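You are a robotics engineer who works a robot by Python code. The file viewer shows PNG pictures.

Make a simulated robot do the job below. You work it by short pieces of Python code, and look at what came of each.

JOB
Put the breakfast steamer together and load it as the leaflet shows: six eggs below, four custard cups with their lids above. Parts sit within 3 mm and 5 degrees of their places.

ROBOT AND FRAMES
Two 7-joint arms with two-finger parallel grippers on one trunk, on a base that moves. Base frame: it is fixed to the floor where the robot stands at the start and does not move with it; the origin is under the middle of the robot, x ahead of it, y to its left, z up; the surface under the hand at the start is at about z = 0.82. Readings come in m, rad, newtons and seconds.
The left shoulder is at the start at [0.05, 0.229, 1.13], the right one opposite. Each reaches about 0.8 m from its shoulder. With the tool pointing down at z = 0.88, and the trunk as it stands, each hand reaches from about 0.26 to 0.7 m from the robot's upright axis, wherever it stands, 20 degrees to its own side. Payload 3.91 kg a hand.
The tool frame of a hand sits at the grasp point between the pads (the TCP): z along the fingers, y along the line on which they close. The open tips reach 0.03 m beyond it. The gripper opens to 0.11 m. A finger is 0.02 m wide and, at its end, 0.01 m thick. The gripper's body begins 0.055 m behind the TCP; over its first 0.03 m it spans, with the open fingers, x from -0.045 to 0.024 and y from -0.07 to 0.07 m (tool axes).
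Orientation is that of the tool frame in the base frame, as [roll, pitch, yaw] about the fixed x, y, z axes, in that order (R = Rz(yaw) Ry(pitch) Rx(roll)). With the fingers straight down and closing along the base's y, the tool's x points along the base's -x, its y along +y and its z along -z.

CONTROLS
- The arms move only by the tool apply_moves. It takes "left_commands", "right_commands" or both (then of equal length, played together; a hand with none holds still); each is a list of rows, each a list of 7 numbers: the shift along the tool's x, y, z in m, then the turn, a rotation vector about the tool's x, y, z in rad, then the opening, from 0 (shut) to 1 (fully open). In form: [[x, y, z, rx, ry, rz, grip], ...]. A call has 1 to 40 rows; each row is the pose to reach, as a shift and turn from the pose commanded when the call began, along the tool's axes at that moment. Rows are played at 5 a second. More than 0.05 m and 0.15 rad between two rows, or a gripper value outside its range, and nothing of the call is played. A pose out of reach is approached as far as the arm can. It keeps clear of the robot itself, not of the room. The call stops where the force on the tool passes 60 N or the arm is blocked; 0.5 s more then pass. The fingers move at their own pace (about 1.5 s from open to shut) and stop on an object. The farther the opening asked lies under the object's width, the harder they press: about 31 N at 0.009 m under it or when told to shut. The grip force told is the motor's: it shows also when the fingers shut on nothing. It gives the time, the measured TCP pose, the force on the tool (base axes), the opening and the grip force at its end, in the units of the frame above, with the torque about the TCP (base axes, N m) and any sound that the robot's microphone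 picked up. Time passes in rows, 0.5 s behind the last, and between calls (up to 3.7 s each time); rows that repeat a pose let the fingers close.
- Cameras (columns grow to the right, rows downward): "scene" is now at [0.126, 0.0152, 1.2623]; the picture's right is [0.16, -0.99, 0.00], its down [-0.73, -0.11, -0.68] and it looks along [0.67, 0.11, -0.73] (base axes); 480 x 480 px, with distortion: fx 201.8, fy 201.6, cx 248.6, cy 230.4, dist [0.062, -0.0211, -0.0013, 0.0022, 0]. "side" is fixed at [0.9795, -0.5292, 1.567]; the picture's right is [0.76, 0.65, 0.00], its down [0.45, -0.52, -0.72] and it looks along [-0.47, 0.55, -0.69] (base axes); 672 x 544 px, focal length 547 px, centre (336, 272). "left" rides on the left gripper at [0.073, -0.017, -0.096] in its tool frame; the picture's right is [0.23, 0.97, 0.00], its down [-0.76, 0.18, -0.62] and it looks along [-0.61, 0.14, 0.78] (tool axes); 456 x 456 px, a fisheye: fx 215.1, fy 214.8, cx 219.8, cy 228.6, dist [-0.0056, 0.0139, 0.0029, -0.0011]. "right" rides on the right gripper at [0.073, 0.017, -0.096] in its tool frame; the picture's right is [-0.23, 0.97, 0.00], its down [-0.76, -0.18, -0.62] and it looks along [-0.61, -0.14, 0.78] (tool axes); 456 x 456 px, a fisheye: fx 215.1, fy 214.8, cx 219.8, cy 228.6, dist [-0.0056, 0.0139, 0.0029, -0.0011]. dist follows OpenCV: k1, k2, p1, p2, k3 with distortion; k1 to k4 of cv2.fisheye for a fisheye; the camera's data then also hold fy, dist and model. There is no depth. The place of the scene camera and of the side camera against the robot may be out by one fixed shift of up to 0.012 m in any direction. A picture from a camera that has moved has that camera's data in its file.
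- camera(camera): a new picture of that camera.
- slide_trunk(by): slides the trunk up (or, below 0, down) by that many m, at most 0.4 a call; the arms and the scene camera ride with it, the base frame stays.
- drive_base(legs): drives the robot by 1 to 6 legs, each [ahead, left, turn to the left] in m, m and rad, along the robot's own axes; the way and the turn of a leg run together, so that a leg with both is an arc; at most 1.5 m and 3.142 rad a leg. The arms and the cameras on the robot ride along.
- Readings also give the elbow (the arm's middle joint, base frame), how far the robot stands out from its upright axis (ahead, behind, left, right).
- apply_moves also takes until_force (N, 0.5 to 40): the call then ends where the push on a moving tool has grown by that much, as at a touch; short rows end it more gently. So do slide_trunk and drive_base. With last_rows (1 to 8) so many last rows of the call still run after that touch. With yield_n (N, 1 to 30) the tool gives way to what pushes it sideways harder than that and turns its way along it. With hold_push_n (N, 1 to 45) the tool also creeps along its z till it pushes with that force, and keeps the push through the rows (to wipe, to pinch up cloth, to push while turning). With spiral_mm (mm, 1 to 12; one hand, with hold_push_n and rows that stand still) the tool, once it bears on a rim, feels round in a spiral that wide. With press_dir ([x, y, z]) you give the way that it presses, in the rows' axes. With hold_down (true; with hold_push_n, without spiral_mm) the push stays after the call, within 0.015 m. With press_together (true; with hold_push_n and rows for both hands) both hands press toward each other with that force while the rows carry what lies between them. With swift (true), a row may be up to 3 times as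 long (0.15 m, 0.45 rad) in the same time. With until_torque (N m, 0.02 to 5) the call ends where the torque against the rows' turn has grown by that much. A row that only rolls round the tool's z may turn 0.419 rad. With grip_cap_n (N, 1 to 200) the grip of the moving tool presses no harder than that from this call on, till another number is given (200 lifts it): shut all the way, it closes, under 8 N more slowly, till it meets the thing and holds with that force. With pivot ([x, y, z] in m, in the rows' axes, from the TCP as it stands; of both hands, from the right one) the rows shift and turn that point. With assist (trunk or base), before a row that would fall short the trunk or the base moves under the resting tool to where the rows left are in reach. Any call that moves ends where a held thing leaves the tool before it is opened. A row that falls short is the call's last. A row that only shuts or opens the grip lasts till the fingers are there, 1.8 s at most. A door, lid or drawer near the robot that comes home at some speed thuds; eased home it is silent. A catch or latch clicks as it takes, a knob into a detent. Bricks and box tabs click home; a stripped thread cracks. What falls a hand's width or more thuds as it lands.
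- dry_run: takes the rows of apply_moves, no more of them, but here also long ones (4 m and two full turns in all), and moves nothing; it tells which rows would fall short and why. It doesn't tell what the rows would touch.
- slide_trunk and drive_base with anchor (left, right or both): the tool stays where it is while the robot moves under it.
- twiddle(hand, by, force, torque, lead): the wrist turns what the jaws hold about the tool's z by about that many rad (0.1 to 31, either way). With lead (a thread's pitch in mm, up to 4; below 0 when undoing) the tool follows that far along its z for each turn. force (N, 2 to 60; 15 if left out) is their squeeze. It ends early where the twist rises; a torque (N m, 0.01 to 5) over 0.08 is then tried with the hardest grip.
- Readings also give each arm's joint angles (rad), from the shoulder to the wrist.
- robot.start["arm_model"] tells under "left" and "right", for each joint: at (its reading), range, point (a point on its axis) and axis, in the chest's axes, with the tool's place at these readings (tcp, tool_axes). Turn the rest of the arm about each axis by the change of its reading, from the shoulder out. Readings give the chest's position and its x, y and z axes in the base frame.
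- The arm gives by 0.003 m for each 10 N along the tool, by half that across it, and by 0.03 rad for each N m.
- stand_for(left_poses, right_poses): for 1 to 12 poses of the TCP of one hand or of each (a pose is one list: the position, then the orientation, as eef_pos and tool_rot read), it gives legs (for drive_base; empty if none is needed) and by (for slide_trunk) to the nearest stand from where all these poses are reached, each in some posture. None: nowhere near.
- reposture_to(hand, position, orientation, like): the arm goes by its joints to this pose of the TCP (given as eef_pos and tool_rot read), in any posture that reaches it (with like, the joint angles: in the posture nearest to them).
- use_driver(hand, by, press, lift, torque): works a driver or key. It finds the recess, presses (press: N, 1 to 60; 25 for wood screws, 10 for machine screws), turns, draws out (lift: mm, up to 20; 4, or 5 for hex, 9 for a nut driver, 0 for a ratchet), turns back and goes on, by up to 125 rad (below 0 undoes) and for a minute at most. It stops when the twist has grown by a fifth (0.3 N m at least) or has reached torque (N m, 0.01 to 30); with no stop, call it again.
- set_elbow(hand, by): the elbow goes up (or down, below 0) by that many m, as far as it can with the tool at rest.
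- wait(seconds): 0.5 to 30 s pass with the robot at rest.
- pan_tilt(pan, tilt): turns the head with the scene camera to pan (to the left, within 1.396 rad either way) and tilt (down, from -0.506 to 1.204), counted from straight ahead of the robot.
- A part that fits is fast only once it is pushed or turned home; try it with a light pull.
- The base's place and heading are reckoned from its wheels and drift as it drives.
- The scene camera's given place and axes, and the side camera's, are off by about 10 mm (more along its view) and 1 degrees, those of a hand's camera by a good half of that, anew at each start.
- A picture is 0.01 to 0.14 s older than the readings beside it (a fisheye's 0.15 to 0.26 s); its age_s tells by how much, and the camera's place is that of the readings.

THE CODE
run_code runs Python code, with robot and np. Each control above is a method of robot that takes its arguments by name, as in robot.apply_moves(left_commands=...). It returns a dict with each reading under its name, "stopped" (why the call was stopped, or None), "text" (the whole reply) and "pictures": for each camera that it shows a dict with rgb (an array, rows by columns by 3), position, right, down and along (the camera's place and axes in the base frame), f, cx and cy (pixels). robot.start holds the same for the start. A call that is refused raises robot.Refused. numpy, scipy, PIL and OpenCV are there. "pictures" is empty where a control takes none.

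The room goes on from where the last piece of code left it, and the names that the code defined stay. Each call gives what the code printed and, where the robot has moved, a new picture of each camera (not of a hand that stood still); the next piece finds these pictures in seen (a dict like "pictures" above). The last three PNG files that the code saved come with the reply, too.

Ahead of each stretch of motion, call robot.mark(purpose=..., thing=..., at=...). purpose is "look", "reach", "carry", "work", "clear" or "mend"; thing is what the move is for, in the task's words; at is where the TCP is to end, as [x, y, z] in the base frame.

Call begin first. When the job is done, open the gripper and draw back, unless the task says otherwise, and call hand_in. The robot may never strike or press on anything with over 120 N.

Request:
begin()

```text
The code runs in /workdir/runs/start0.
time: 0.0
left_eef_pos: [0.3603, 0.2088, 1.0589]
left_tool_rot: [3.141, 0.0, 3.141]
left_force: [0.4, 0.4, -0.1]
left_torque: [0.03, -0.01, -0.01]
left_width: 0.1101
left_finger_force: 0.0
left_joint angles: [1.555, 0.922, -1.124, 2.121, 1.799, -1.943, 1.241]
left_elbow: [0.254, 0.4634, 1.1362]
right_eef_pos: [0.4068, -0.091, 1.1594]
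right_tool_rot: [3.141, 0.001, 3.14]
right_force: [-0.6, -0.3, -0.5]
right_torque: [-0.04, -0.02, -0.01]
right_width: 0.1099
right_finger_force: 0.0
right_joint angles: [2.138, 0.496, -1.59, 1.66, -1.045, 1.768, -1.927]
right_elbow: [0.2886, -0.3574, 1.2823]
trunk travel left (down, up): [-0.35, 0.153]
robot x, y, heading: [0.0005, 0.001, 0.001]
stands out: [0.452, 0.295, 0.532, 0.417]
chest position: [-0.0005, 0.0007, 1.1303]
chest axes: [[1.0, 0.0, 0.0], [0.0, 1.0, 0.0], [0.0, 0.0, 1.0]]
head pan, tilt: [0.155, 0.824]
at 0 s; pictures: scene, right, left, side
```

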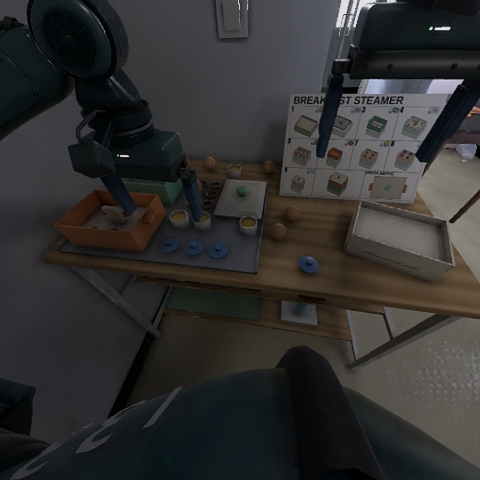

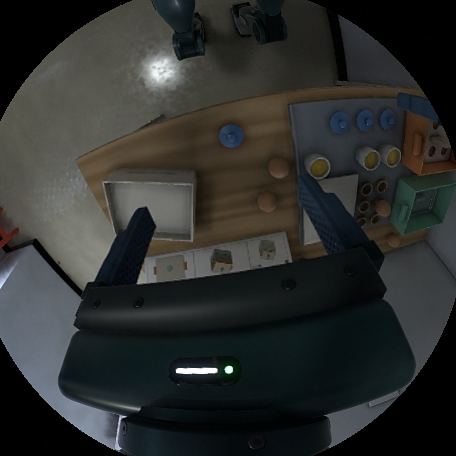

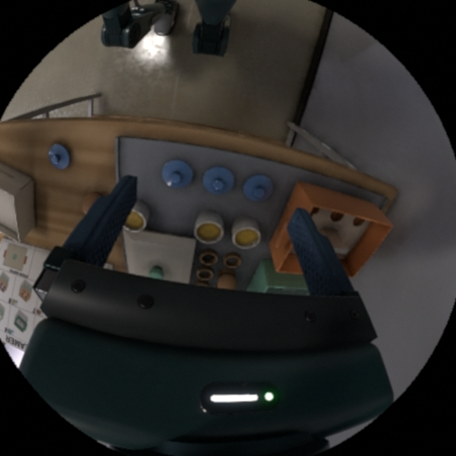

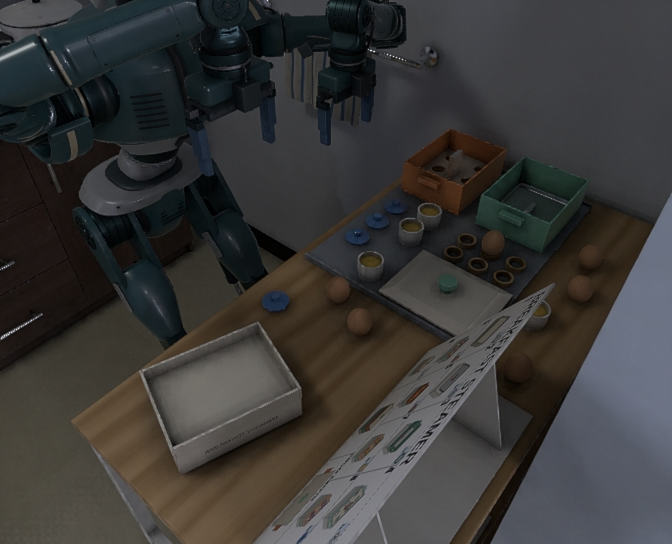

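```python
import cv2, os
from PIL import Image
print(os.getcwd())
S=robot.start
print(S.keys())
for k,p in S['pictures'].items():
    print(k,{a:(b if a!='rgb' else b.shape) for a,b in p.items()})
def up(img,box,s,name,gam=1.0):
    x0,y0,x1,y1=box
    c=img[y0:y1,x0:x1]
    c=cv2.resize(c,None,fx=s,fy=s,interpolation=cv2.INTER_CUBIC)
    c=(255*(np.clip(c/255.,0,1))**gam).astype(np.uint8)
    Image.fromarray(c).save(name)
P0=S['pictures']
up(P0['scene']['rgb'],(270,85,460,215),6,'a.png',0.8)
up(P0['side']['rgb'],(290,110,640,400),3,'b.png',0.7)
up(P0['scene']['rgb'],(40,140,340,300),4,'c.png',0.7)
print(S['arm_model'])
```

```text
/workdir/runs/start0
dict_keys(['stopped', 'text', 'time', 'left_eef_pos', 'left_tool_rot', 'left_force', 'left_torque', 'left_width', 'left_finger_force', 'left_joint angles', 'left_elbow', 'right_eef_pos', 'right_tool_rot', 'right_force', 'right_torque', 'right_width', 'right_finger_force', 'right_joint angles', 'right_elbow', 'trunk travel left (down, up)', 'robot x, y, heading', 'stands out', 'chest position', 'chest axes', 'head pan, tilt', 'pictures', 'arm_model'])
scene {'position': array([0.126 , 0.0152, 1.2623]), 'right': array([ 0.1553, -0.9879,  0.    ]), 'down': array([-0.7251, -0.114 , -0.6791]), 'along': array([ 0.6709,  0.1055, -0.734 ]), 'f': 201.8, 'cx': 248.6, 'cy': 230.4, 'fy': 201.6, 'dist': array([ 0.062 , -0.0211, -0.0013,  0.0022,  0.    ]), 'model': 'radial', 'age_s': 0.02, 'rgb': (480, 480, 3)}
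right {'position': array([ 0.3344, -0.0738,  1.2546]), 'right': array([ 0.2277,  0.9738, -0.0013]), 'down': array([ 0.7618, -0.1773,  0.6231]), 'along': array([ 0.6065, -0.1429, -0.7822]), 'f': 215.1, 'cx': 219.8, 'cy': 228.6, 'fy': 214.8, 'dist': array([-0.0056,  0.0139,  0.0029, -0.0011]), 'model': 'fisheye', 'age_s': 0.188, 'rgb': (456, 456, 3)}
left {'position': array([0.2885, 0.1922, 1.1524]), 'right': array([-0.2279,  0.9737, -0.0013]), 'down': array([0.7617, 0.1791, 0.6227]), 'along': array([ 0.6065,  0.1409, -0.7825]), 'f': 215.1, 'cx': 219.8, 'cy': 228.6, 'fy': 214.8, 'dist': array([-0.0056,  0.0139,  0.0029, -0.0011]), 'model': 'fisheye', 'age_s': 0.171, 'rgb': (456, 456, 3)}
side {'position': array([ 0.9795, -0.5292,  1.567 ]), 'right': array([0.7558, 0.6547, 0.    ]), 'down': array([ 0.4524, -0.5222, -0.7229]), 'along': array([-0.4733,  0.5464, -0.6909]), 'f': 546.6, 'cx': 336.0, 'cy': 272.0, 'age_s': 0.057, 'rgb': (544, 672, 3)}
{'left': {'at': [1.55422, 0.92118, -1.12434, 2.1204, 1.79909, -1.94238, 1.24041], 'range': [[-1.15192, 2.96706], [-0.40143, 2.56563], [-2.56563, 2.56563], [0.03491, 2.51327], [-2.86234, 2.86234], [-2.00713, 2.00713], [-3.00197, 3.00197]], 'point': [[0.05, 0.1646, 0.0], [0.05, 0.229, 0.0], [0.1062, 0.3031, -0.0009], [0.252, 0.465, 0.0053], [0.2989, 0.3883, 0.0444], [0.3607, 0.2085, 0.1185], [0.3607, 0.2085, 0.0635]], 'axis': [[0.0, -1.0, 0.0], [0.0166, 0.0, 0.9999], [-0.6047, -0.7964, 0.01], [0.3289, -0.2612, -0.9075], [-0.3027, 0.8811, -0.3633], [-0.9458, -0.3248, 0.0001], [0.0, 0.0002, 1.0]], 'slides': [False, False, False, False, False, False, False], 'tcp': [0.3607, 0.2085, -0.0715], 'tool_axes': [[-1.0, -0.0005, 0.0], [-0.0005, 1.0, -0.0002], [0.0, -0.0002, -1.0]]}, 'right': {'at': [2.1382, 0.49498, -1.59034, 1.66033, -1.0451, 1.76715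, -1.92684], 'range': [[-1.15192, 2.96706], [-0.40143, 2.56563], [-2.56563, 2.56563], [0.03491, 2.51327], [-2.86234, 2.86234], [-2.00713, 2.00713], [-3.00197, 3.00197]], 'point': [[0.05, -0.1646, 0.0], [0.05, -0.229, 0.0], [0.119, -0.2732, 0.044], [0.2883, -0.3587, 0.1514], [0.3367, -0.2783, 0.18], [0.4067, -0.0909, 0.2199], [0.4067, -0.0909, 0.1649]], 'axis': [[0.0, -1.0, 0.0], [0.5375, 0.0, -0.8433], [0.7421, -0.475, 0.473], [-0.5295, 0.0172, 0.8481], [0.343, 0.9188, 0.1955], [-0.9368, 0.3498, -0.0004], [0.0005, 0.0002, -1.0]], 'slides': [False, False, False, False, False, False, False], 'tcp': [0.4068, -0.0909, 0.0299], 'tool_axes': [[-1.0, 0.0013, -0.0005], [0.0013, 1.0, 0.0002], [0.0005, 0.0002, -1.0]]}}
at 0 s; pictures: a.png, b.png, c.png
```

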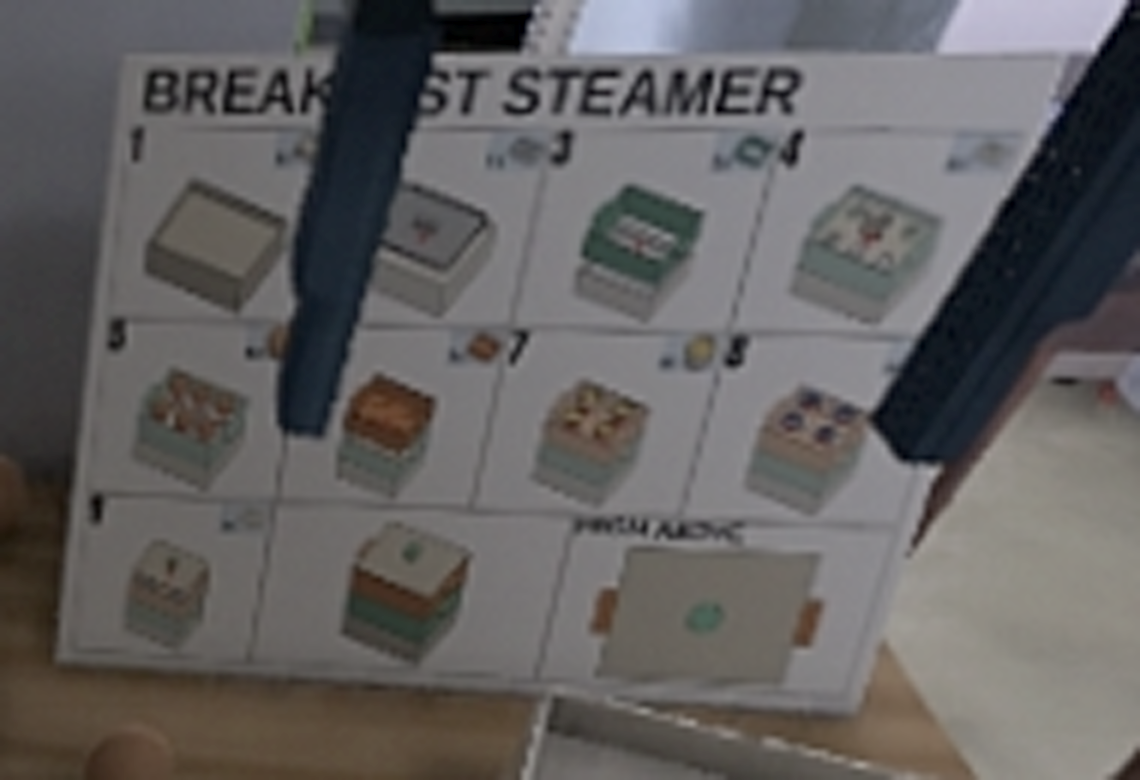

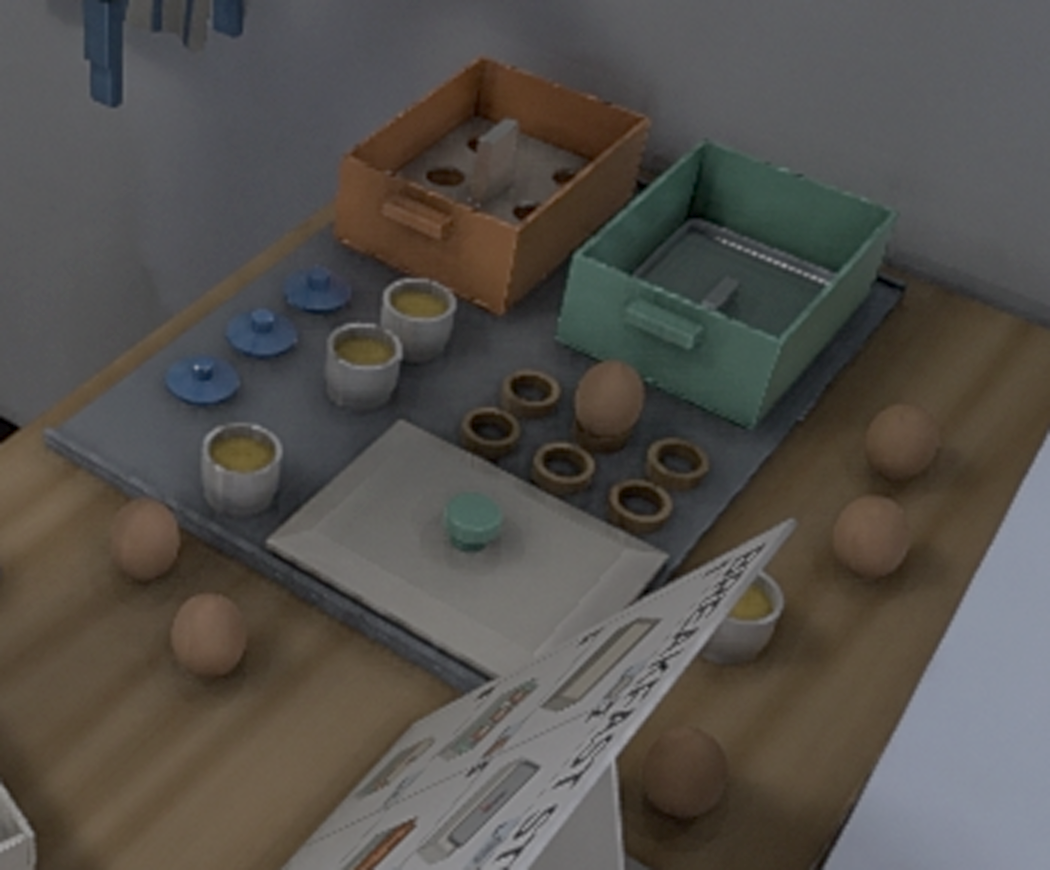

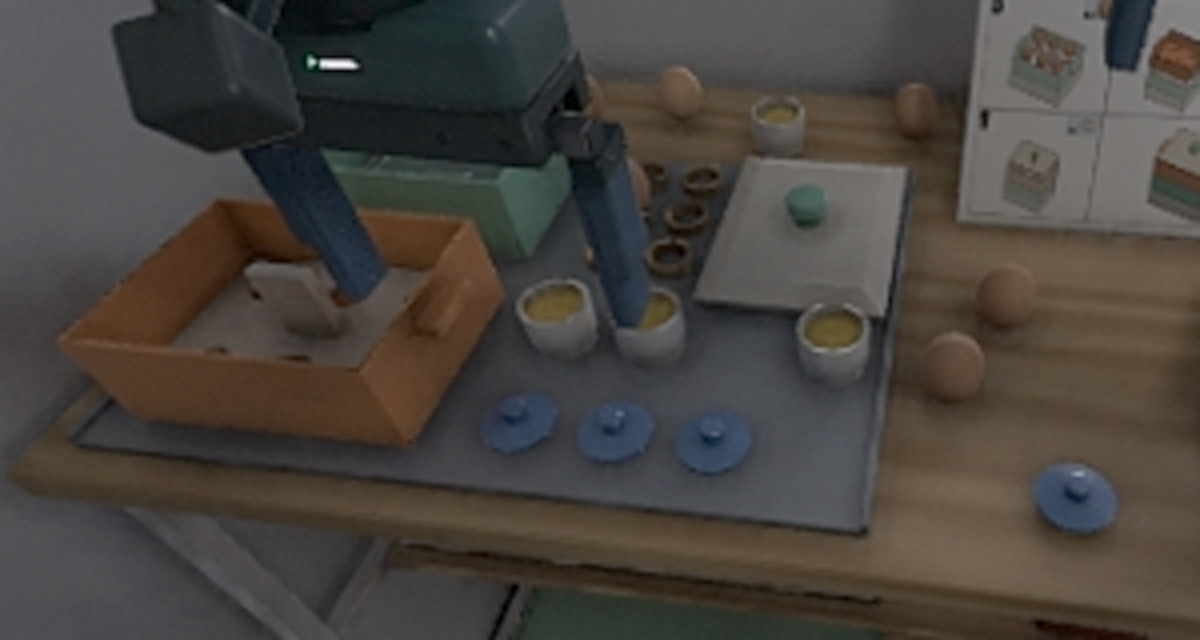

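```python
from scipy.spatial.transform import Rotation as Rot
from scipy.optimize import least_squares
def camR(p): return np.stack([p['right'],p['down'],p['along']],1)
def proj(p,X):
    X=np.asarray(X,float); sh=X.shape[:-1]
    Y=(X.reshape(-1,3)-p['position'])@camR(p)
    m=p.get('model'); fx=p['f']; fy=p.get('fy',fx)
    if m=='fisheye':
        r=np.hypot(Y[:,0],Y[:,1]); th=np.arctan2(r,Y[:,2]); k=p['dist']
        td=th*(1+k[0]*th**2+k[1]*th**4+k[2]*th**6+k[3]*th**8)
        s=td/np.maximum(r,1e-9); u=Y[:,0]*s; v=Y[:,1]*s
    else:
        z=np.where(Y[:,2]>1e-3,Y[:,2],np.nan)
        x=Y[:,0]/z; y=Y[:,1]/z
        if m=='radial':
            k1,k2,p1,p2,k3=p['dist']; r2=x*x+y*y; a=1+k1*r2+k2*r2**2+k3*r2**3
            u=x*a+2*p1*x*y+p2*(r2+2*x*x); v=y*a+p1*(r2+2*y*y)+2*p2*x*y
        else: u,v=x,y
    return np.stack([u*fx+p['cx'],v*fy+p['cy']],-1).reshape(sh+(2,))
def ray(p,uv):
    uv=np.asarray(uv,float); sh=uv.shape[:-1]; uv=uv.reshape(-1,2)
    m=p.get('model'); fx=p['f']; fy=p.get('fy',fx)
    u=(uv[:,0]-p['cx'])/fx; v=(uv[:,1]-p['cy'])/fy
    if m=='fisheye':
        td=np.hypot(u,v); th=td.copy(); k=p['dist']
        for i in range(12):
            th=td/(1+k[0]*th**2+k[1]*th**4+k[2]*th**6+k[3]*th**8)
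        s=np.sin(th)/np.maximum(td,1e-9); d=np.stack([u*s,v*s,np.cos(th)],1)
    else:
        x,y=u.copy(),v.copy()
        if m=='radial':
            k1,k2,p1,p2,k3=p['dist']
            for i in range(20):
                r2=x*x+y*y; a=1+k1*r2+k2*r2**2+k3*r2**3
                x,y=(u-2*p1*x*y-p2*(r2+2*x*x))/a,(v-p1*(r2+2*y*y)-2*p2*x*y)/a
        d=np.stack([x,y,np.ones_like(x)],1)
    d=d@camR(p).T; d/=np.linalg.norm(d,axis=1,keepdims=True)
    return d.reshape(sh+(3,))
def onz(p,uv,z):
    d=ray(p,uv); t=(z-p['position'][2])/d[...,2]
    return p['position']+d*t[...,None]
def tri(obs):
    A=np.zeros((3,3));b=np.zeros(3)
    for p,uv in obs:
        d=ray(p,uv); M=np.eye(3)-np.outer(d,d); A+=M; b+=M@p['position']
    X=np.linalg.solve(A,b)
    return X,[np.round(proj(p,X)-uv,1) for p,uv in obs]
def gamma(c,g): return (255*(np.clip(c/255.,0,1))**g).astype(np.uint8)
def ortho(p,z,xr,yr,res=0.001,grid=0.05,gam=0.7):
    # picture: up = +x, left = +y
    xs=np.arange(xr[1],xr[0],-res); ys=np.arange(yr[1],yr[0],-res)
    Yg,Xg=np.meshgrid(ys,xs); P=np.stack([Xg,Yg,np.full_like(Xg,z)],-1)
    uv=np.nan_to_num(proj(p,P),nan=-10).astype(np.float32)
    im=gamma(cv2.remap(p['rgb'],uv[...,0],uv[...,1],cv2.INTER_CUBIC),gam).copy()
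    if grid:
        ov=im.copy()
        for x in np.arange(np.ceil(xr[0]/grid)*grid,xr[1],grid):
            r=int(round((xr[1]-x)/res)); cv2.line(ov,(0,r),(im.shape[1],r),(255,255,0),1); cv2.putText(im,'%.2f'%x,(2,r-2),0,0.4,(255,255,0),1);cv2.putText(ov,'%.2f'%x,(2,r-2),0,0.4,(255,255,0),1)
        for y in np.arange(np.ceil(yr[0]/grid)*grid,yr[1],grid):
            c=int(round((yr[1]-y)/res)); cv2.line(ov,(c,0),(c,im.shape[0]),(255,255,0),1); cv2.putText(im,'%.2f'%y,(c+2,12),0,0.4,(255,255,0),1);cv2.putText(ov,'%.2f'%y,(c+2,12),0,0.4,(255,255,0),1)
        im=cv2.addWeighted(im,0.75,ov,0.25,0)
    return im
def save(im,n): Image.fromarray(im).save(n)
save(ortho(P0['side'],0.82,(0.2,0.9),(-0.5,0.65)),'a.png')
save(ortho(P0['scene'],0.82,(0.2,0.9),(-0.5,0.65)),'b.png')
save(ortho(P0['right'],0.82,(0.2,0.9),(-0.5,0.65)),'c.png')
```

```text
at 0 s; pictures: a.png, b.png, c.png
```

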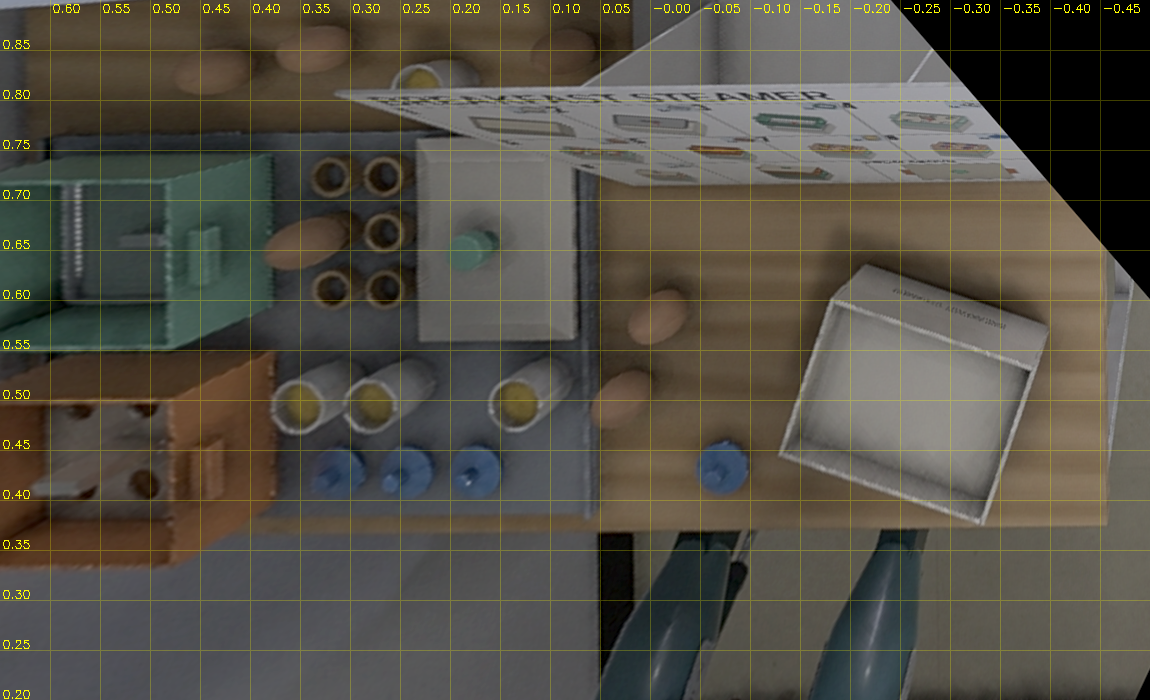

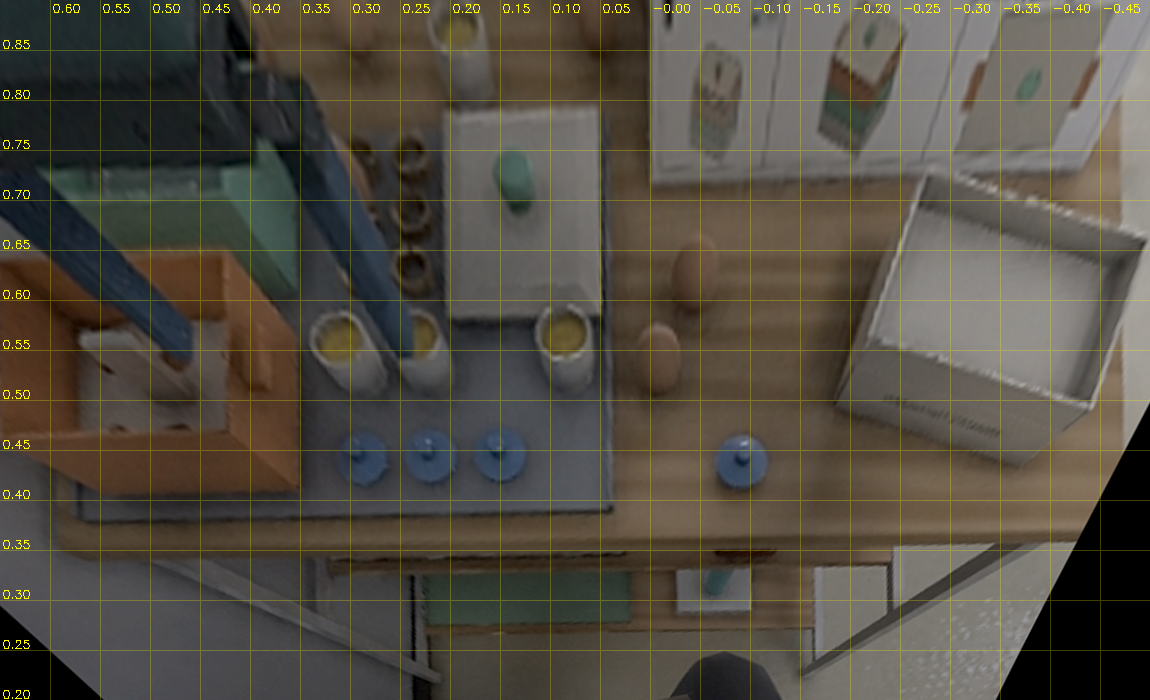

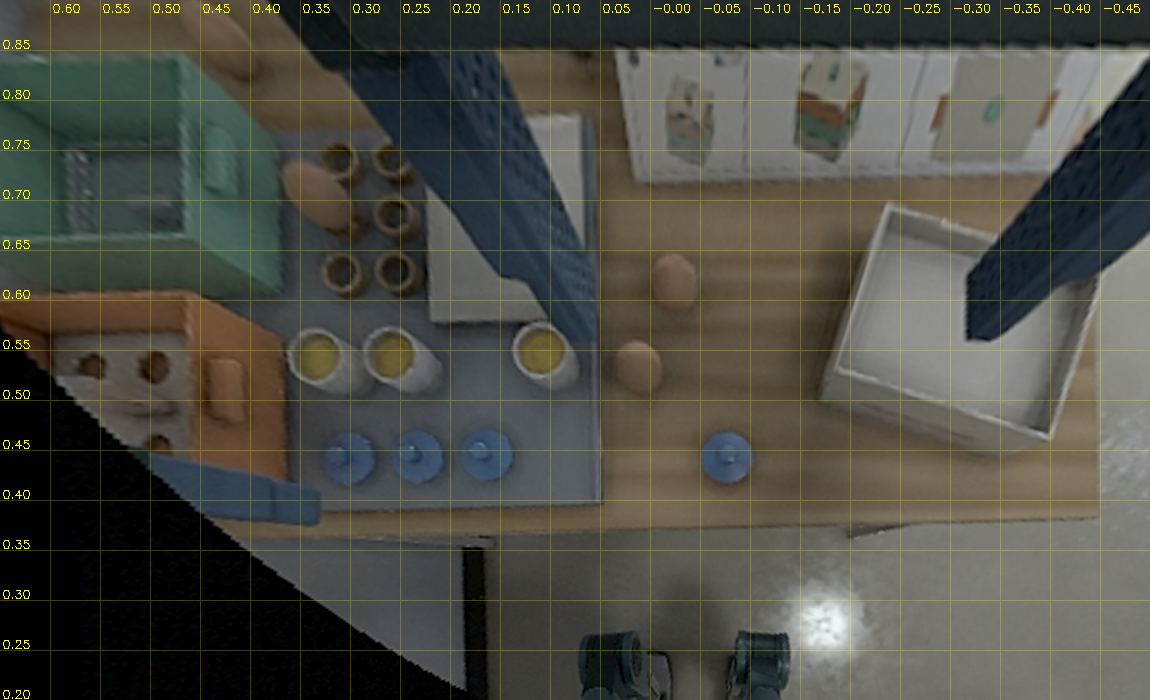

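```python
up(P0['side']['rgb'],(120,270,400,490),4,'a.png',0.8)
up(P0['side']['rgb'],(390,120,610,300),5,'b.png',0.7)
up(P0['left']['rgb'],(110,130,410,310),4,'c.png',0.7)
```

```text
at 0 s; pictures: a.png, b.png, c.png
```

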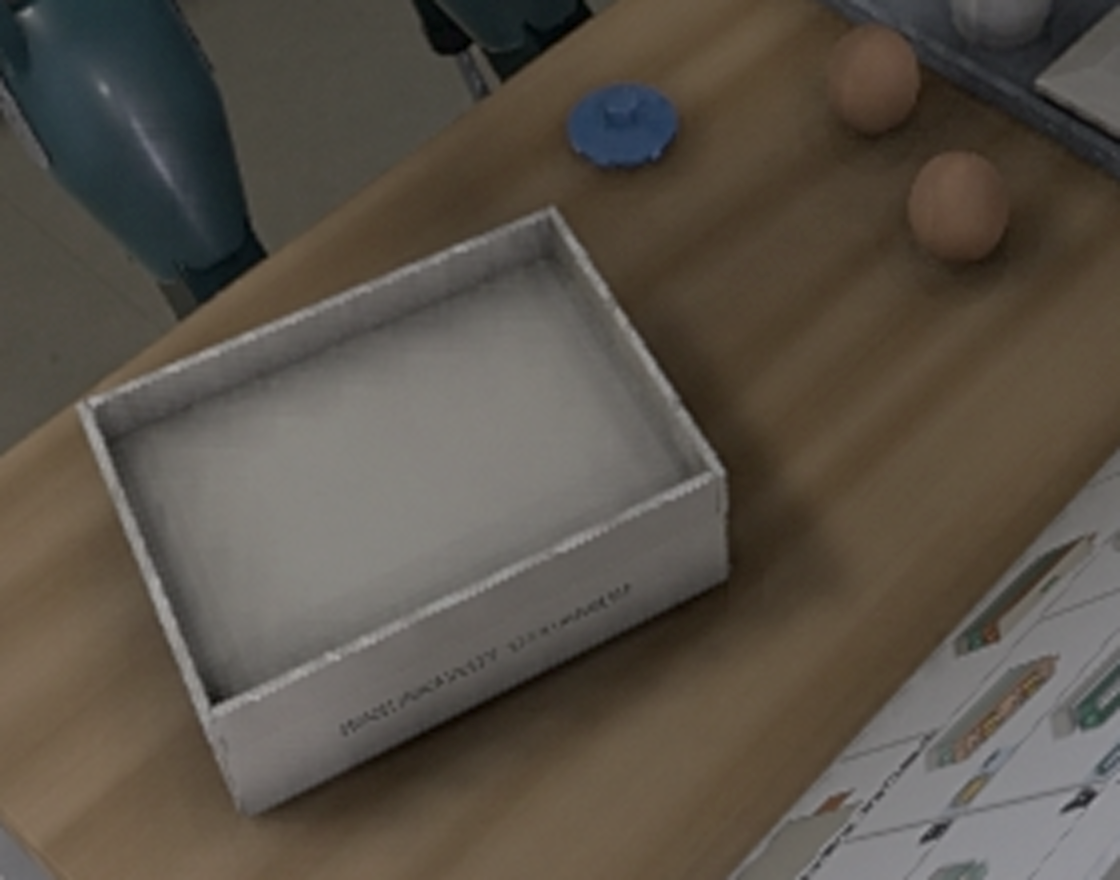

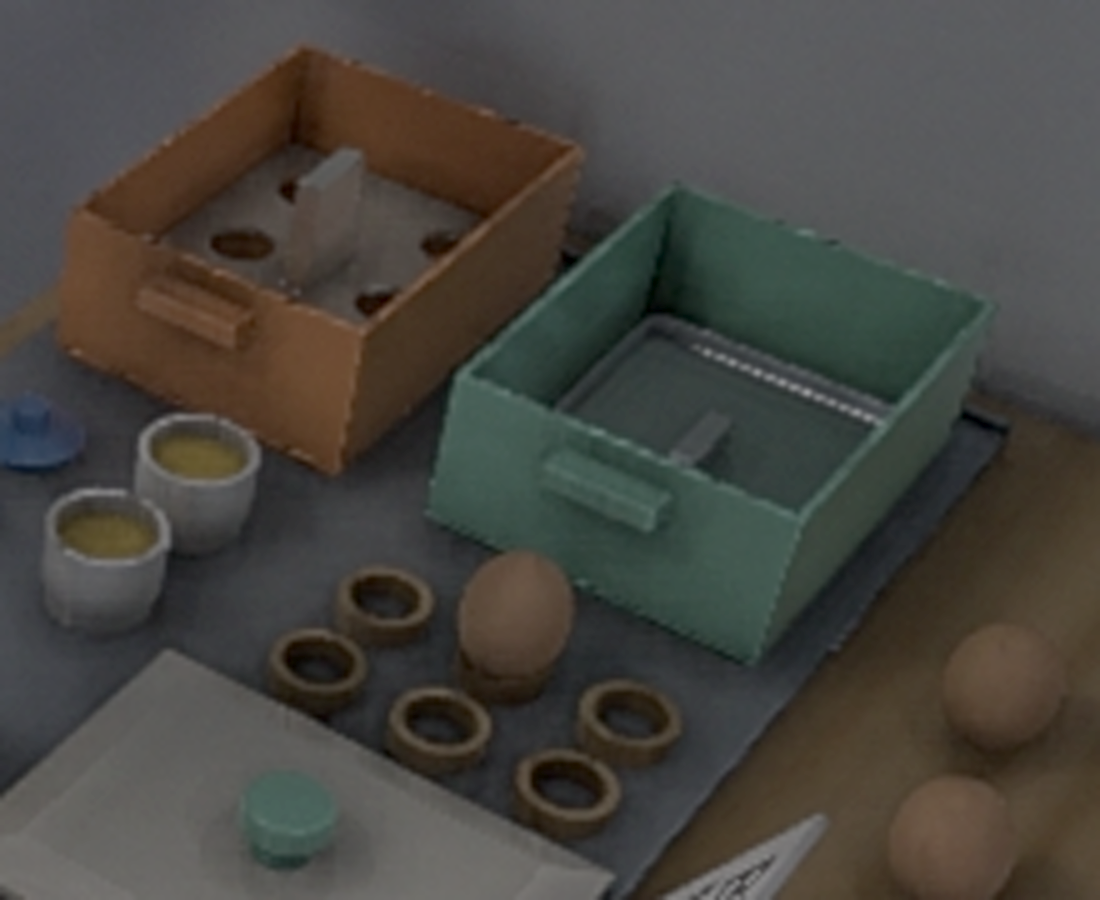

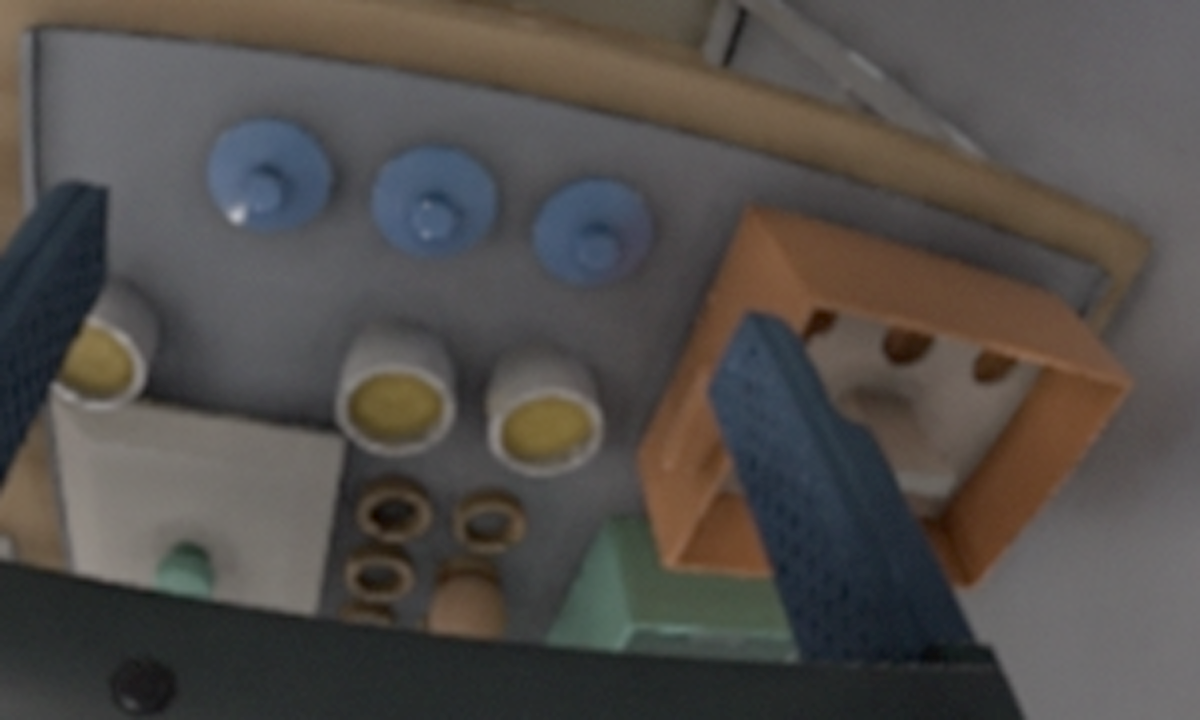

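```python
up(P0['right']['rgb'],(70,90,290,270),5,'a.png',0.8)
up(P0['right']['rgb'],(270,80,456,260),6,'b.png',0.7)
up(P0['scene']['rgb'],(250,180,470,300),5,'c.png',0.7)
for h in ['left','right']:
    R=Rot.from_euler('xyz',S[h+'_tool_rot']).as_matrix(); p=P0[h]
    print(h,R.T@(p['position']-np.array(S[h+'_eef_pos'])),(R.T@camR(p)).T.round(4))
```

```text
left [ 0.07179015 -0.01658713 -0.09350985] [[ 0.2285  0.9736  0.0019]
 [-0.7616  0.1799 -0.6226]
 [-0.6064  0.1408  0.7826]]
right [ 0.07233207  0.01714113 -0.09526224] [[-0.2261  0.9742  0.0021]
 [-0.7627 -0.1757 -0.6224]
 [-0.6059 -0.1424  0.7827]]
at 0 s; pictures: a.png, b.png, c.png
```

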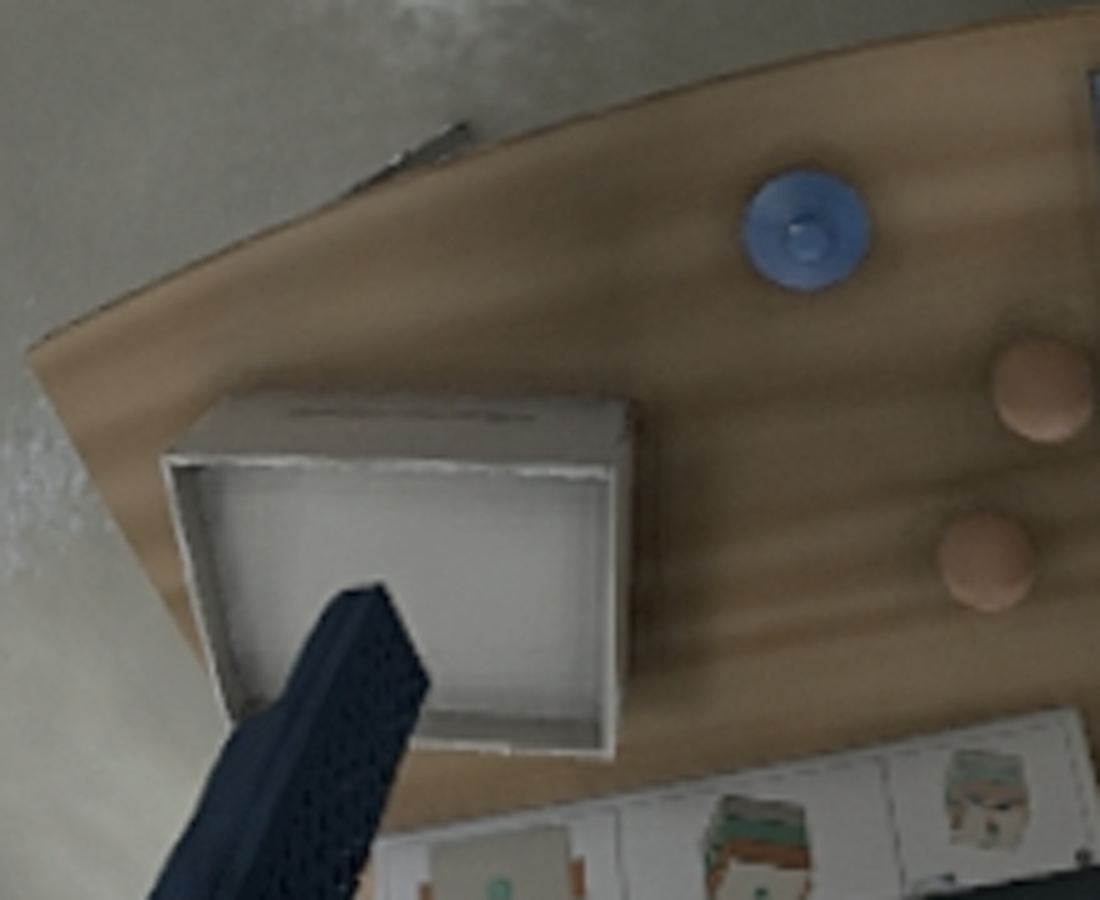

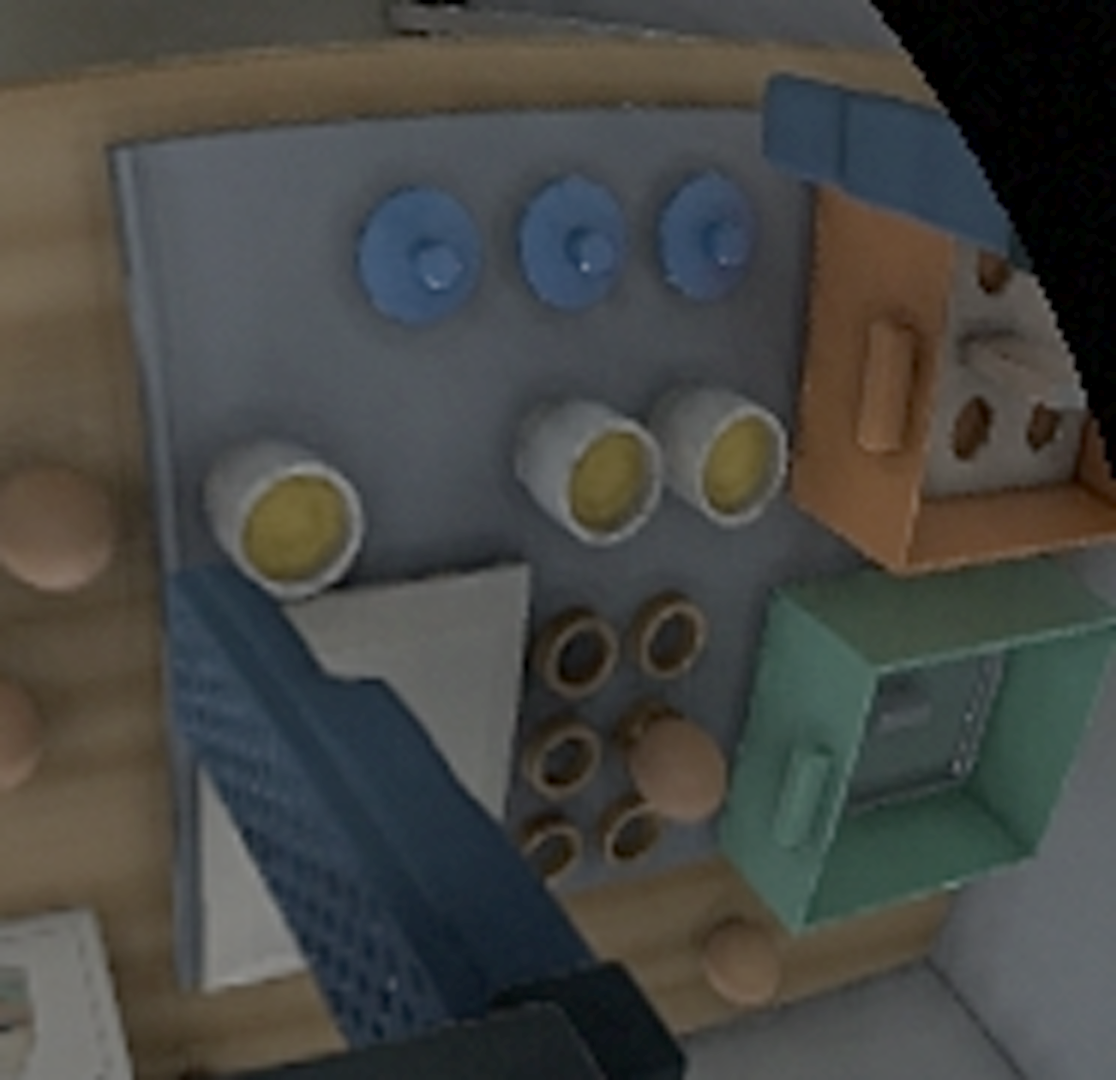

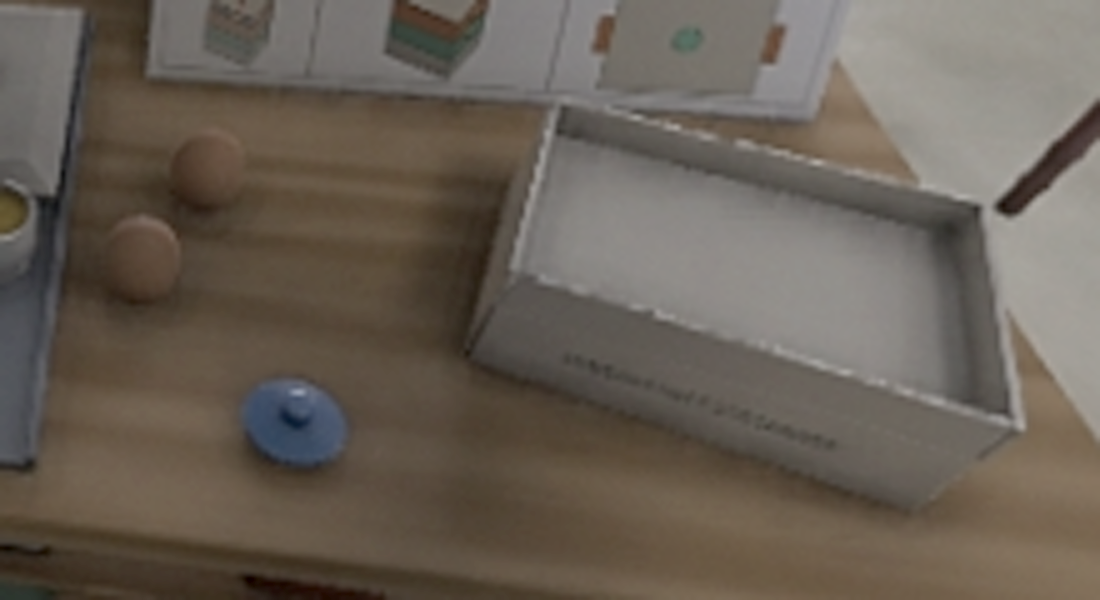

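```python
def Z(box,s,d): return {k:np.array([box[0]+(v[0]+.5)/s-.5,box[1]+(v[1]+.5)/s-.5]) for k,v in d.items()}
O={}
O['side']={**Z((120,270),4,dict(Bnl=(552,207),Bfl=(724,472),Bfr=(213,715),Bnr=(80,404),bfl=(727,577),bfr=(246,815),L4=(623,125),K4=(621,103),E1=(873,80),E2=(958,207))),
 **Z((390,120),5,dict(Onl=(305,45),Ofl=(583,150),Ofr=(362,330),Onr=(76,208),onr=(60,345),ofr=(338,474),Gnl=(675,183),Gfl=(996,305),Gfr=(800,518),Gnr=(456,375),gnr=(426,514),gfr=(755,662),CA=(198,452),CB=(106,527),r1=(384,597),r2=(316,661),r3=(439,721),r4=(629,712),r5=(566,784),E3=(516,614),KG=(288,803),E4=(1003,686),E5=(952,838),Dnl=(170,650),Dfl=(612,877))),
 **Z((290,110),3,dict(L1=(317,291),K1=(318,273),L2=(262,333),K2=(262,317),L3=(203,380),K3=(203,366),CC=(242,449),Dnr=(267,543),E6=(685,772),Tnr=(45,432)))}
O['right']={**Z((70,90),5,dict(Bnr=(162,455),Bnl=(616,466),Bfl=(614,757),bnl=(632,402),bnr=(232,393),L4=(806,231),K4=(806,240),E1=(1043,390),E2=(987,561),LFbl=(1076,709))),
 **Z((270,80),6,dict(L3=(418,255),K3=(438,267),L2=(572,243),K2=(594,250),L1=(706,236),K1=(727,243),CC=(299,529),CB=(612,482),CA=(741,464),r2=(581,654),r1=(673,637),r3=(566,760),r4=(634,832),r5=(553,852),E3=(677,768),E4=(742,962),Gnr=(873,670),Gfr=(800,930),Gfl=(1034,855),gnr=(775,588),gfr=(720,845),Ofr=(902,575),ofr=(792,497),Dnl=(529,565),Dfr=(200,990),Tnr=(112,147)))}
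O['scene']={**Z((250,180),5,dict(Bfl=(555,103),Bfr=(983,207),Bnr=(1023,430),Bnl=(510,276),bnl=(468,355),bnr=(915,510),L4=(295,423),K4=(297,403),E1=(143,258),E2=(207,169),LFbl=(146,77),Tnr=(33,466))),
 **Z((40,140),4,dict(Onl=(60,342),Onr=(361,371),Ofr=(470,218),Ofl=(218,199),onr=(410,445),ofr=(503,297),gnr=(527,257),L1=(520,422),K1=(512,405),L2=(616,431),K2=(612,414),L3=(714,442),K3=(712,426),CA=(555,304),CC=(833,329),E5=(680,93),E6=(915,110),Dnl=(695,300),Dfl=(749,157),Dfr=(909,167),KG=(806,198),r2=(668,256),r3=(686,214),r5=(701,178)))}
O['left']=Z((110,130),4,dict(L3=(270,175),K3=(262,192),L2=(434,201),K2=(432,219),L1=(593,231),K1=(596,250),CB=(396,411),CA=(545,433),r2=(394,512),r1=(489,523),r3=(379,575),Onl=(1132,383),Ofl=(972,587),Ofr=(667,570),onr=(750,205),ofr=(640,455),gnr=(612,518),Dnl=(346,433),Tnr=(25,28),KG=(185,578)))
def corr(p,c):
    q=dict(p); R=camR(p); q['position']=p['position']+R@c[:3]
    R2=R@Rot.from_rotvec(c[3:6]).as_matrix(); q['right'],q['down'],q['along']=R2.T
    return q
cams=['scene','side','left','right']
names=sorted({k for c in O for k in O[c] if sum(k in O[d] for d in O)>=2})
X0=np.array([tri([(P0[c],O[c][k]) for c in O if k in O[c]])[0] for k in names])
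sig={'scene':[.008,.008,.012,.012,.012,.012],'side':[.008,.008,.012,.012,.012,.012],'left':[.003,.003,.005,.006,.006,.006],'right':[.003,.003,.005,.006,.006,.006]}
def res(v):
    C=v[:24].reshape(4,6); X=v[24:].reshape(-1,3); r=[]
    for i,c in enumerate(cams):
        q=corr(P0[c],C[i]); ks=[k for k in O[c] if k in names]
        r.append(((proj(q,X[[names.index(k) for k in ks]])-np.array([O[c][k] for k in ks]))/0.5).ravel())
        r.append(C[i]/sig[c])
    return np.concatenate(r)
sol=least_squares(res,np.r_[np.zeros(24),X0.ravel()],loss='soft_l1',x_scale=0.01)
CAL={c:sol.x[6*i:6*i+6] for i,c in enumerate(cams)}
PT=dict(zip(names,sol.x[24:].reshape(-1,3)))
np.set_printoptions(precision=4,suppress=True,linewidth=160)
print(CAL, np.sqrt(np.mean(sol.fun**2))*.5)
for k in names: print(k,PT[k],[ (c,np.round(proj(corr(P0[c],CAL[c]),PT[k])-O[c][k],1).tolist()) for c in cams if k in O[c]])
```

```text
{'scene': array([ 0.0012, -0.006 ,  0.0061, -0.0029, -0.0206,  0.0002]), 'side': array([ 0.0035,  0.0006,  0.0048, -0.0023, -0.0048, -0.0071]), 'left': array([ 0.0004, -0.0022,  0.0019, -0.0066, -0.0015,  0.0039]), 'right': array([-0.0005,  0.0012, -0.0045,  0.0021, -0.0041,  0.0004])} 0.2188648080946878
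Bfl [ 0.6386 -0.2133  0.8878] [('scene', [0.0, -0.7]), ('side', [-0.0, 0.1]), ('right', [-0.0, -0.4])]
Bfr [ 0.578  -0.3954  0.8886] [('scene', [-0.1, -0.1]), ('side', [-0.1, 0.0])]
Bnl [ 0.4972 -0.1678  0.8879] [('scene', [-0.0, -0.1]), ('side', [0.0, 0.0]), ('right', [-0.1, -0.1])]
Bnr [ 0.4382 -0.3518  0.8897] [('scene', [0.2, 0.4]), ('side', [0.2, -0.0]), ('right', [0.1, 0.3])]
CA [0.5217 0.2936 0.8638] [('scene', [-0.1, -0.4]), ('side', [0.1, -0.1]), ('left', [-0.0, -0.5]), ('right', [-0.1, 0.2])]
CB [0.5232 0.2264 0.8651] [('side', [0.3, -0.2]), ('left', [-0.2, -0.4]), ('right', [0.1, 0.1])]
CC [0.526  0.0909 0.8648] [('scene', [-0.1, -0.2]), ('side', [-0.0, 0.1]), ('right', [-0.1, -0.1])]
Dfl [0.764  0.2123 0.8371] [('scene', [-0.1, -0.1]), ('side', [-0.0, 0.0])]
Dfr [0.7664 0.062  0.838 ] [('scene', [0.2, 0.2]), ('right', [0.2, 0.1])]
Dnl [0.5691 0.2094 0.8355] [('scene', [-0.6, -0.1]), ('side', [-0.2, 0.3]), ('left', [-0.1, 0.5]), ('right', [-0.0, -0.3])]
E1 [0.5204 0.0047 0.8456] [('scene', [-0.1, 0.1]), ('side', [0.1, -0.1]), ('right', [-0.2, 0.1])]
E2 [ 0.599  -0.0288  0.8459] [('scene', [0.3, 0.0]), ('side', [0.2, -0.1]), ('right', [-0.1, -0.2])]
E3 [0.6716 0.2963 0.8574] [('side', [-0.1, 0.1]), ('right', [0.2, 0.1])]
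E4 [0.8305 0.4005 0.8441] [('side', [0.0, -0.0]), ('right', [-0.0, -0.0])]
E5 [0.851  0.3043 0.846 ] [('scene', [-0.1, -0.1]), ('side', [-0.0, 0.1])]
E6 [0.8516 0.066  0.8454] [('scene', [0.2, 0.2]), ('side', [0.1, -0.1])]
Gfl [0.7424 0.5563 0.9027] [('side', [-0.0, 0.0]), ('right', [0.0, 0.0])]
Gfr [0.7453 0.3646 0.9048] [('side', [0.1, -0.1]), ('right', [-0.3, -0.1])]
Gnr [0.5992 0.356  0.9063] [('side', [0.0, -0.0]), ('right', [-0.0, -0.0])]
K1 [0.4371 0.2912 0.8477] [('scene', [0.4, 0.4]), ('side', [-0.0, -0.0]), ('left', [0.1, -0.1]), ('right', [0.5, 0.4])]
K2 [0.4389 0.2235 0.8481] [('scene', [-0.0, 0.6]), ('side', [0.1, -0.2]), ('left', [-0.1, -0.1]), ('right', [-0.0, 0.5])]
K3 [0.4416 0.1561 0.8468] [('scene', [0.1, 0.2]), ('side', [0.4, -0.3]), ('left', [-0.0, -0.1]), ('right', [-0.2, 0.1])]
K4 [ 0.44   -0.0784  0.8396] [('scene', [0.5, 0.3]), ('side', [0.1, -0.0]), ('right', [0.3, 0.1])]
KG [0.6666 0.1377 0.8667] [('scene', [-0.1, 0.5]), ('side', [-0.2, 0.1]), ('left', [0.1, 0.7])]
L1 [0.4373 0.2924 0.8308] [('scene', [-0.1, -0.0]), ('side', [0.1, -0.1]), ('left', [-0.1, 0.0]), ('right', [-0.1, -0.1])]
L2 [0.4387 0.2243 0.8324] [('scene', [-0.0, 0.0]), ('side', [-0.1, 0.1]), ('left', [0.0, 0.1]), ('right', [-0.0, -0.0])]
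L3 [0.4405 0.1567 0.8323] [('scene', [0.0, -0.1]), ('side', [-0.0, 0.1]), ('left', [-0.0, -0.1]), ('right', [0.1, 0.1])]
L4 [ 0.4395 -0.0786  0.8246] [('scene', [-0.2, -0.1]), ('side', [-0.0, 0.0]), ('right', [-0.1, -0.1])]
LFbl [0.7252 0.0145 0.8144] [('scene', [-0.0, -0.0]), ('right', [-0.0, -0.0])]
Ofl [0.5498 0.5532 0.9016] [('scene', [0.1, 0.3]), ('side', [-0.0, -0.0]), ('left', [0.1, 0.2])]
Ofr [0.554  0.3581 0.9071] [('scene', [-0.0, -0.1]), ('side', [0.4, -0.3]), ('left', [-0.3, -0.2]), ('right', [-0.0, -0.3])]
Onl [0.4028 0.5497 0.902 ] [('scene', [-0.2, 0.0]), ('side', [-0.0, -0.1]), ('left', [-0.3, 0.0])]
Onr [0.4082 0.3553 0.9045] [('scene', [-0.2, -0.3]), ('side', [-0.2, 0.3])]
Tnr [0.393  0.0472 0.8291] [('scene', [0.1, -1.0]), ('side', [-0.5, 0.2]), ('left', [0.2, -0.2]), ('right', [0.3, 0.0])]
bnl [ 0.497  -0.1681  0.825 ] [('scene', [-0.2, -0.1]), ('right', [-0.2, -0.0])]
bnr [ 0.4386 -0.3502  0.8236] [('scene', [-0.3, -0.0]), ('right', [-0.7, 0.0])]
gfr [0.7477 0.3625 0.8333] [('side', [0.0, -0.1]), ('right', [-0.1, -0.0])]
gnr [0.5991 0.3589 0.8329] [('scene', [0.0, 0.2]), ('side', [0.3, -0.2]), ('left', [-0.4, -0.2]), ('right', [0.3, -0.1])]
ofr [0.5545 0.3595 0.8304] [('scene', [0.1, -0.2]), ('side', [-0.0, 0.0]), ('left', [0.2, 0.2]), ('right', [-0.3, -0.3])]
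onr [0.4072 0.3549 0.8315] [('scene', [-0.1, 0.0]), ('side', [-0.3, 0.2]), ('left', [0.1, 0.2])]
r1 [0.6157 0.2952 0.8353] [('side', [-0.3, 0.2]), ('left', [0.3, 0.3]), ('right', [-0.1, 0.1])]
r2 [0.6167 0.243  0.836 ] [('scene', [0.3, -0.1]), ('side', [-0.1, 0.0]), ('left', [0.2, -0.1]), ('right', [0.1, 0.1])]
r3 [0.6719 0.2446 0.836 ] [('scene', [0.2, 0.1]), ('side', [-0.1, 0.1]), ('left', [0.1, 0.2]), ('right', [0.2, -0.0])]
r4 [0.7251 0.2986 0.8356] [('side', [-0.1, 0.2]), ('right', [0.4, 0.1])]
r5 [0.7263 0.2475 0.8352] [('scene', [0.1, 0.1]), ('side', [0.1, -0.1]), ('right', [-0.1, -0.0])]
at 0 s; pictures: none, as the robot has not moved
```

```python
C0={c:corr(P0[c],CAL[c]) for c in cams}
up(P0['left']['rgb'],(0,0,456,230),2.5,'a.png',0.7)
up(P0['right']['rgb'],(0,0,456,230),2.5,'b.png',0.7)
up(P0['side']['rgb'],(0,0,672,544),1.8,'c.png',0.6)
```

```text
at 0 s; pictures: a.png, b.png, c.png
```

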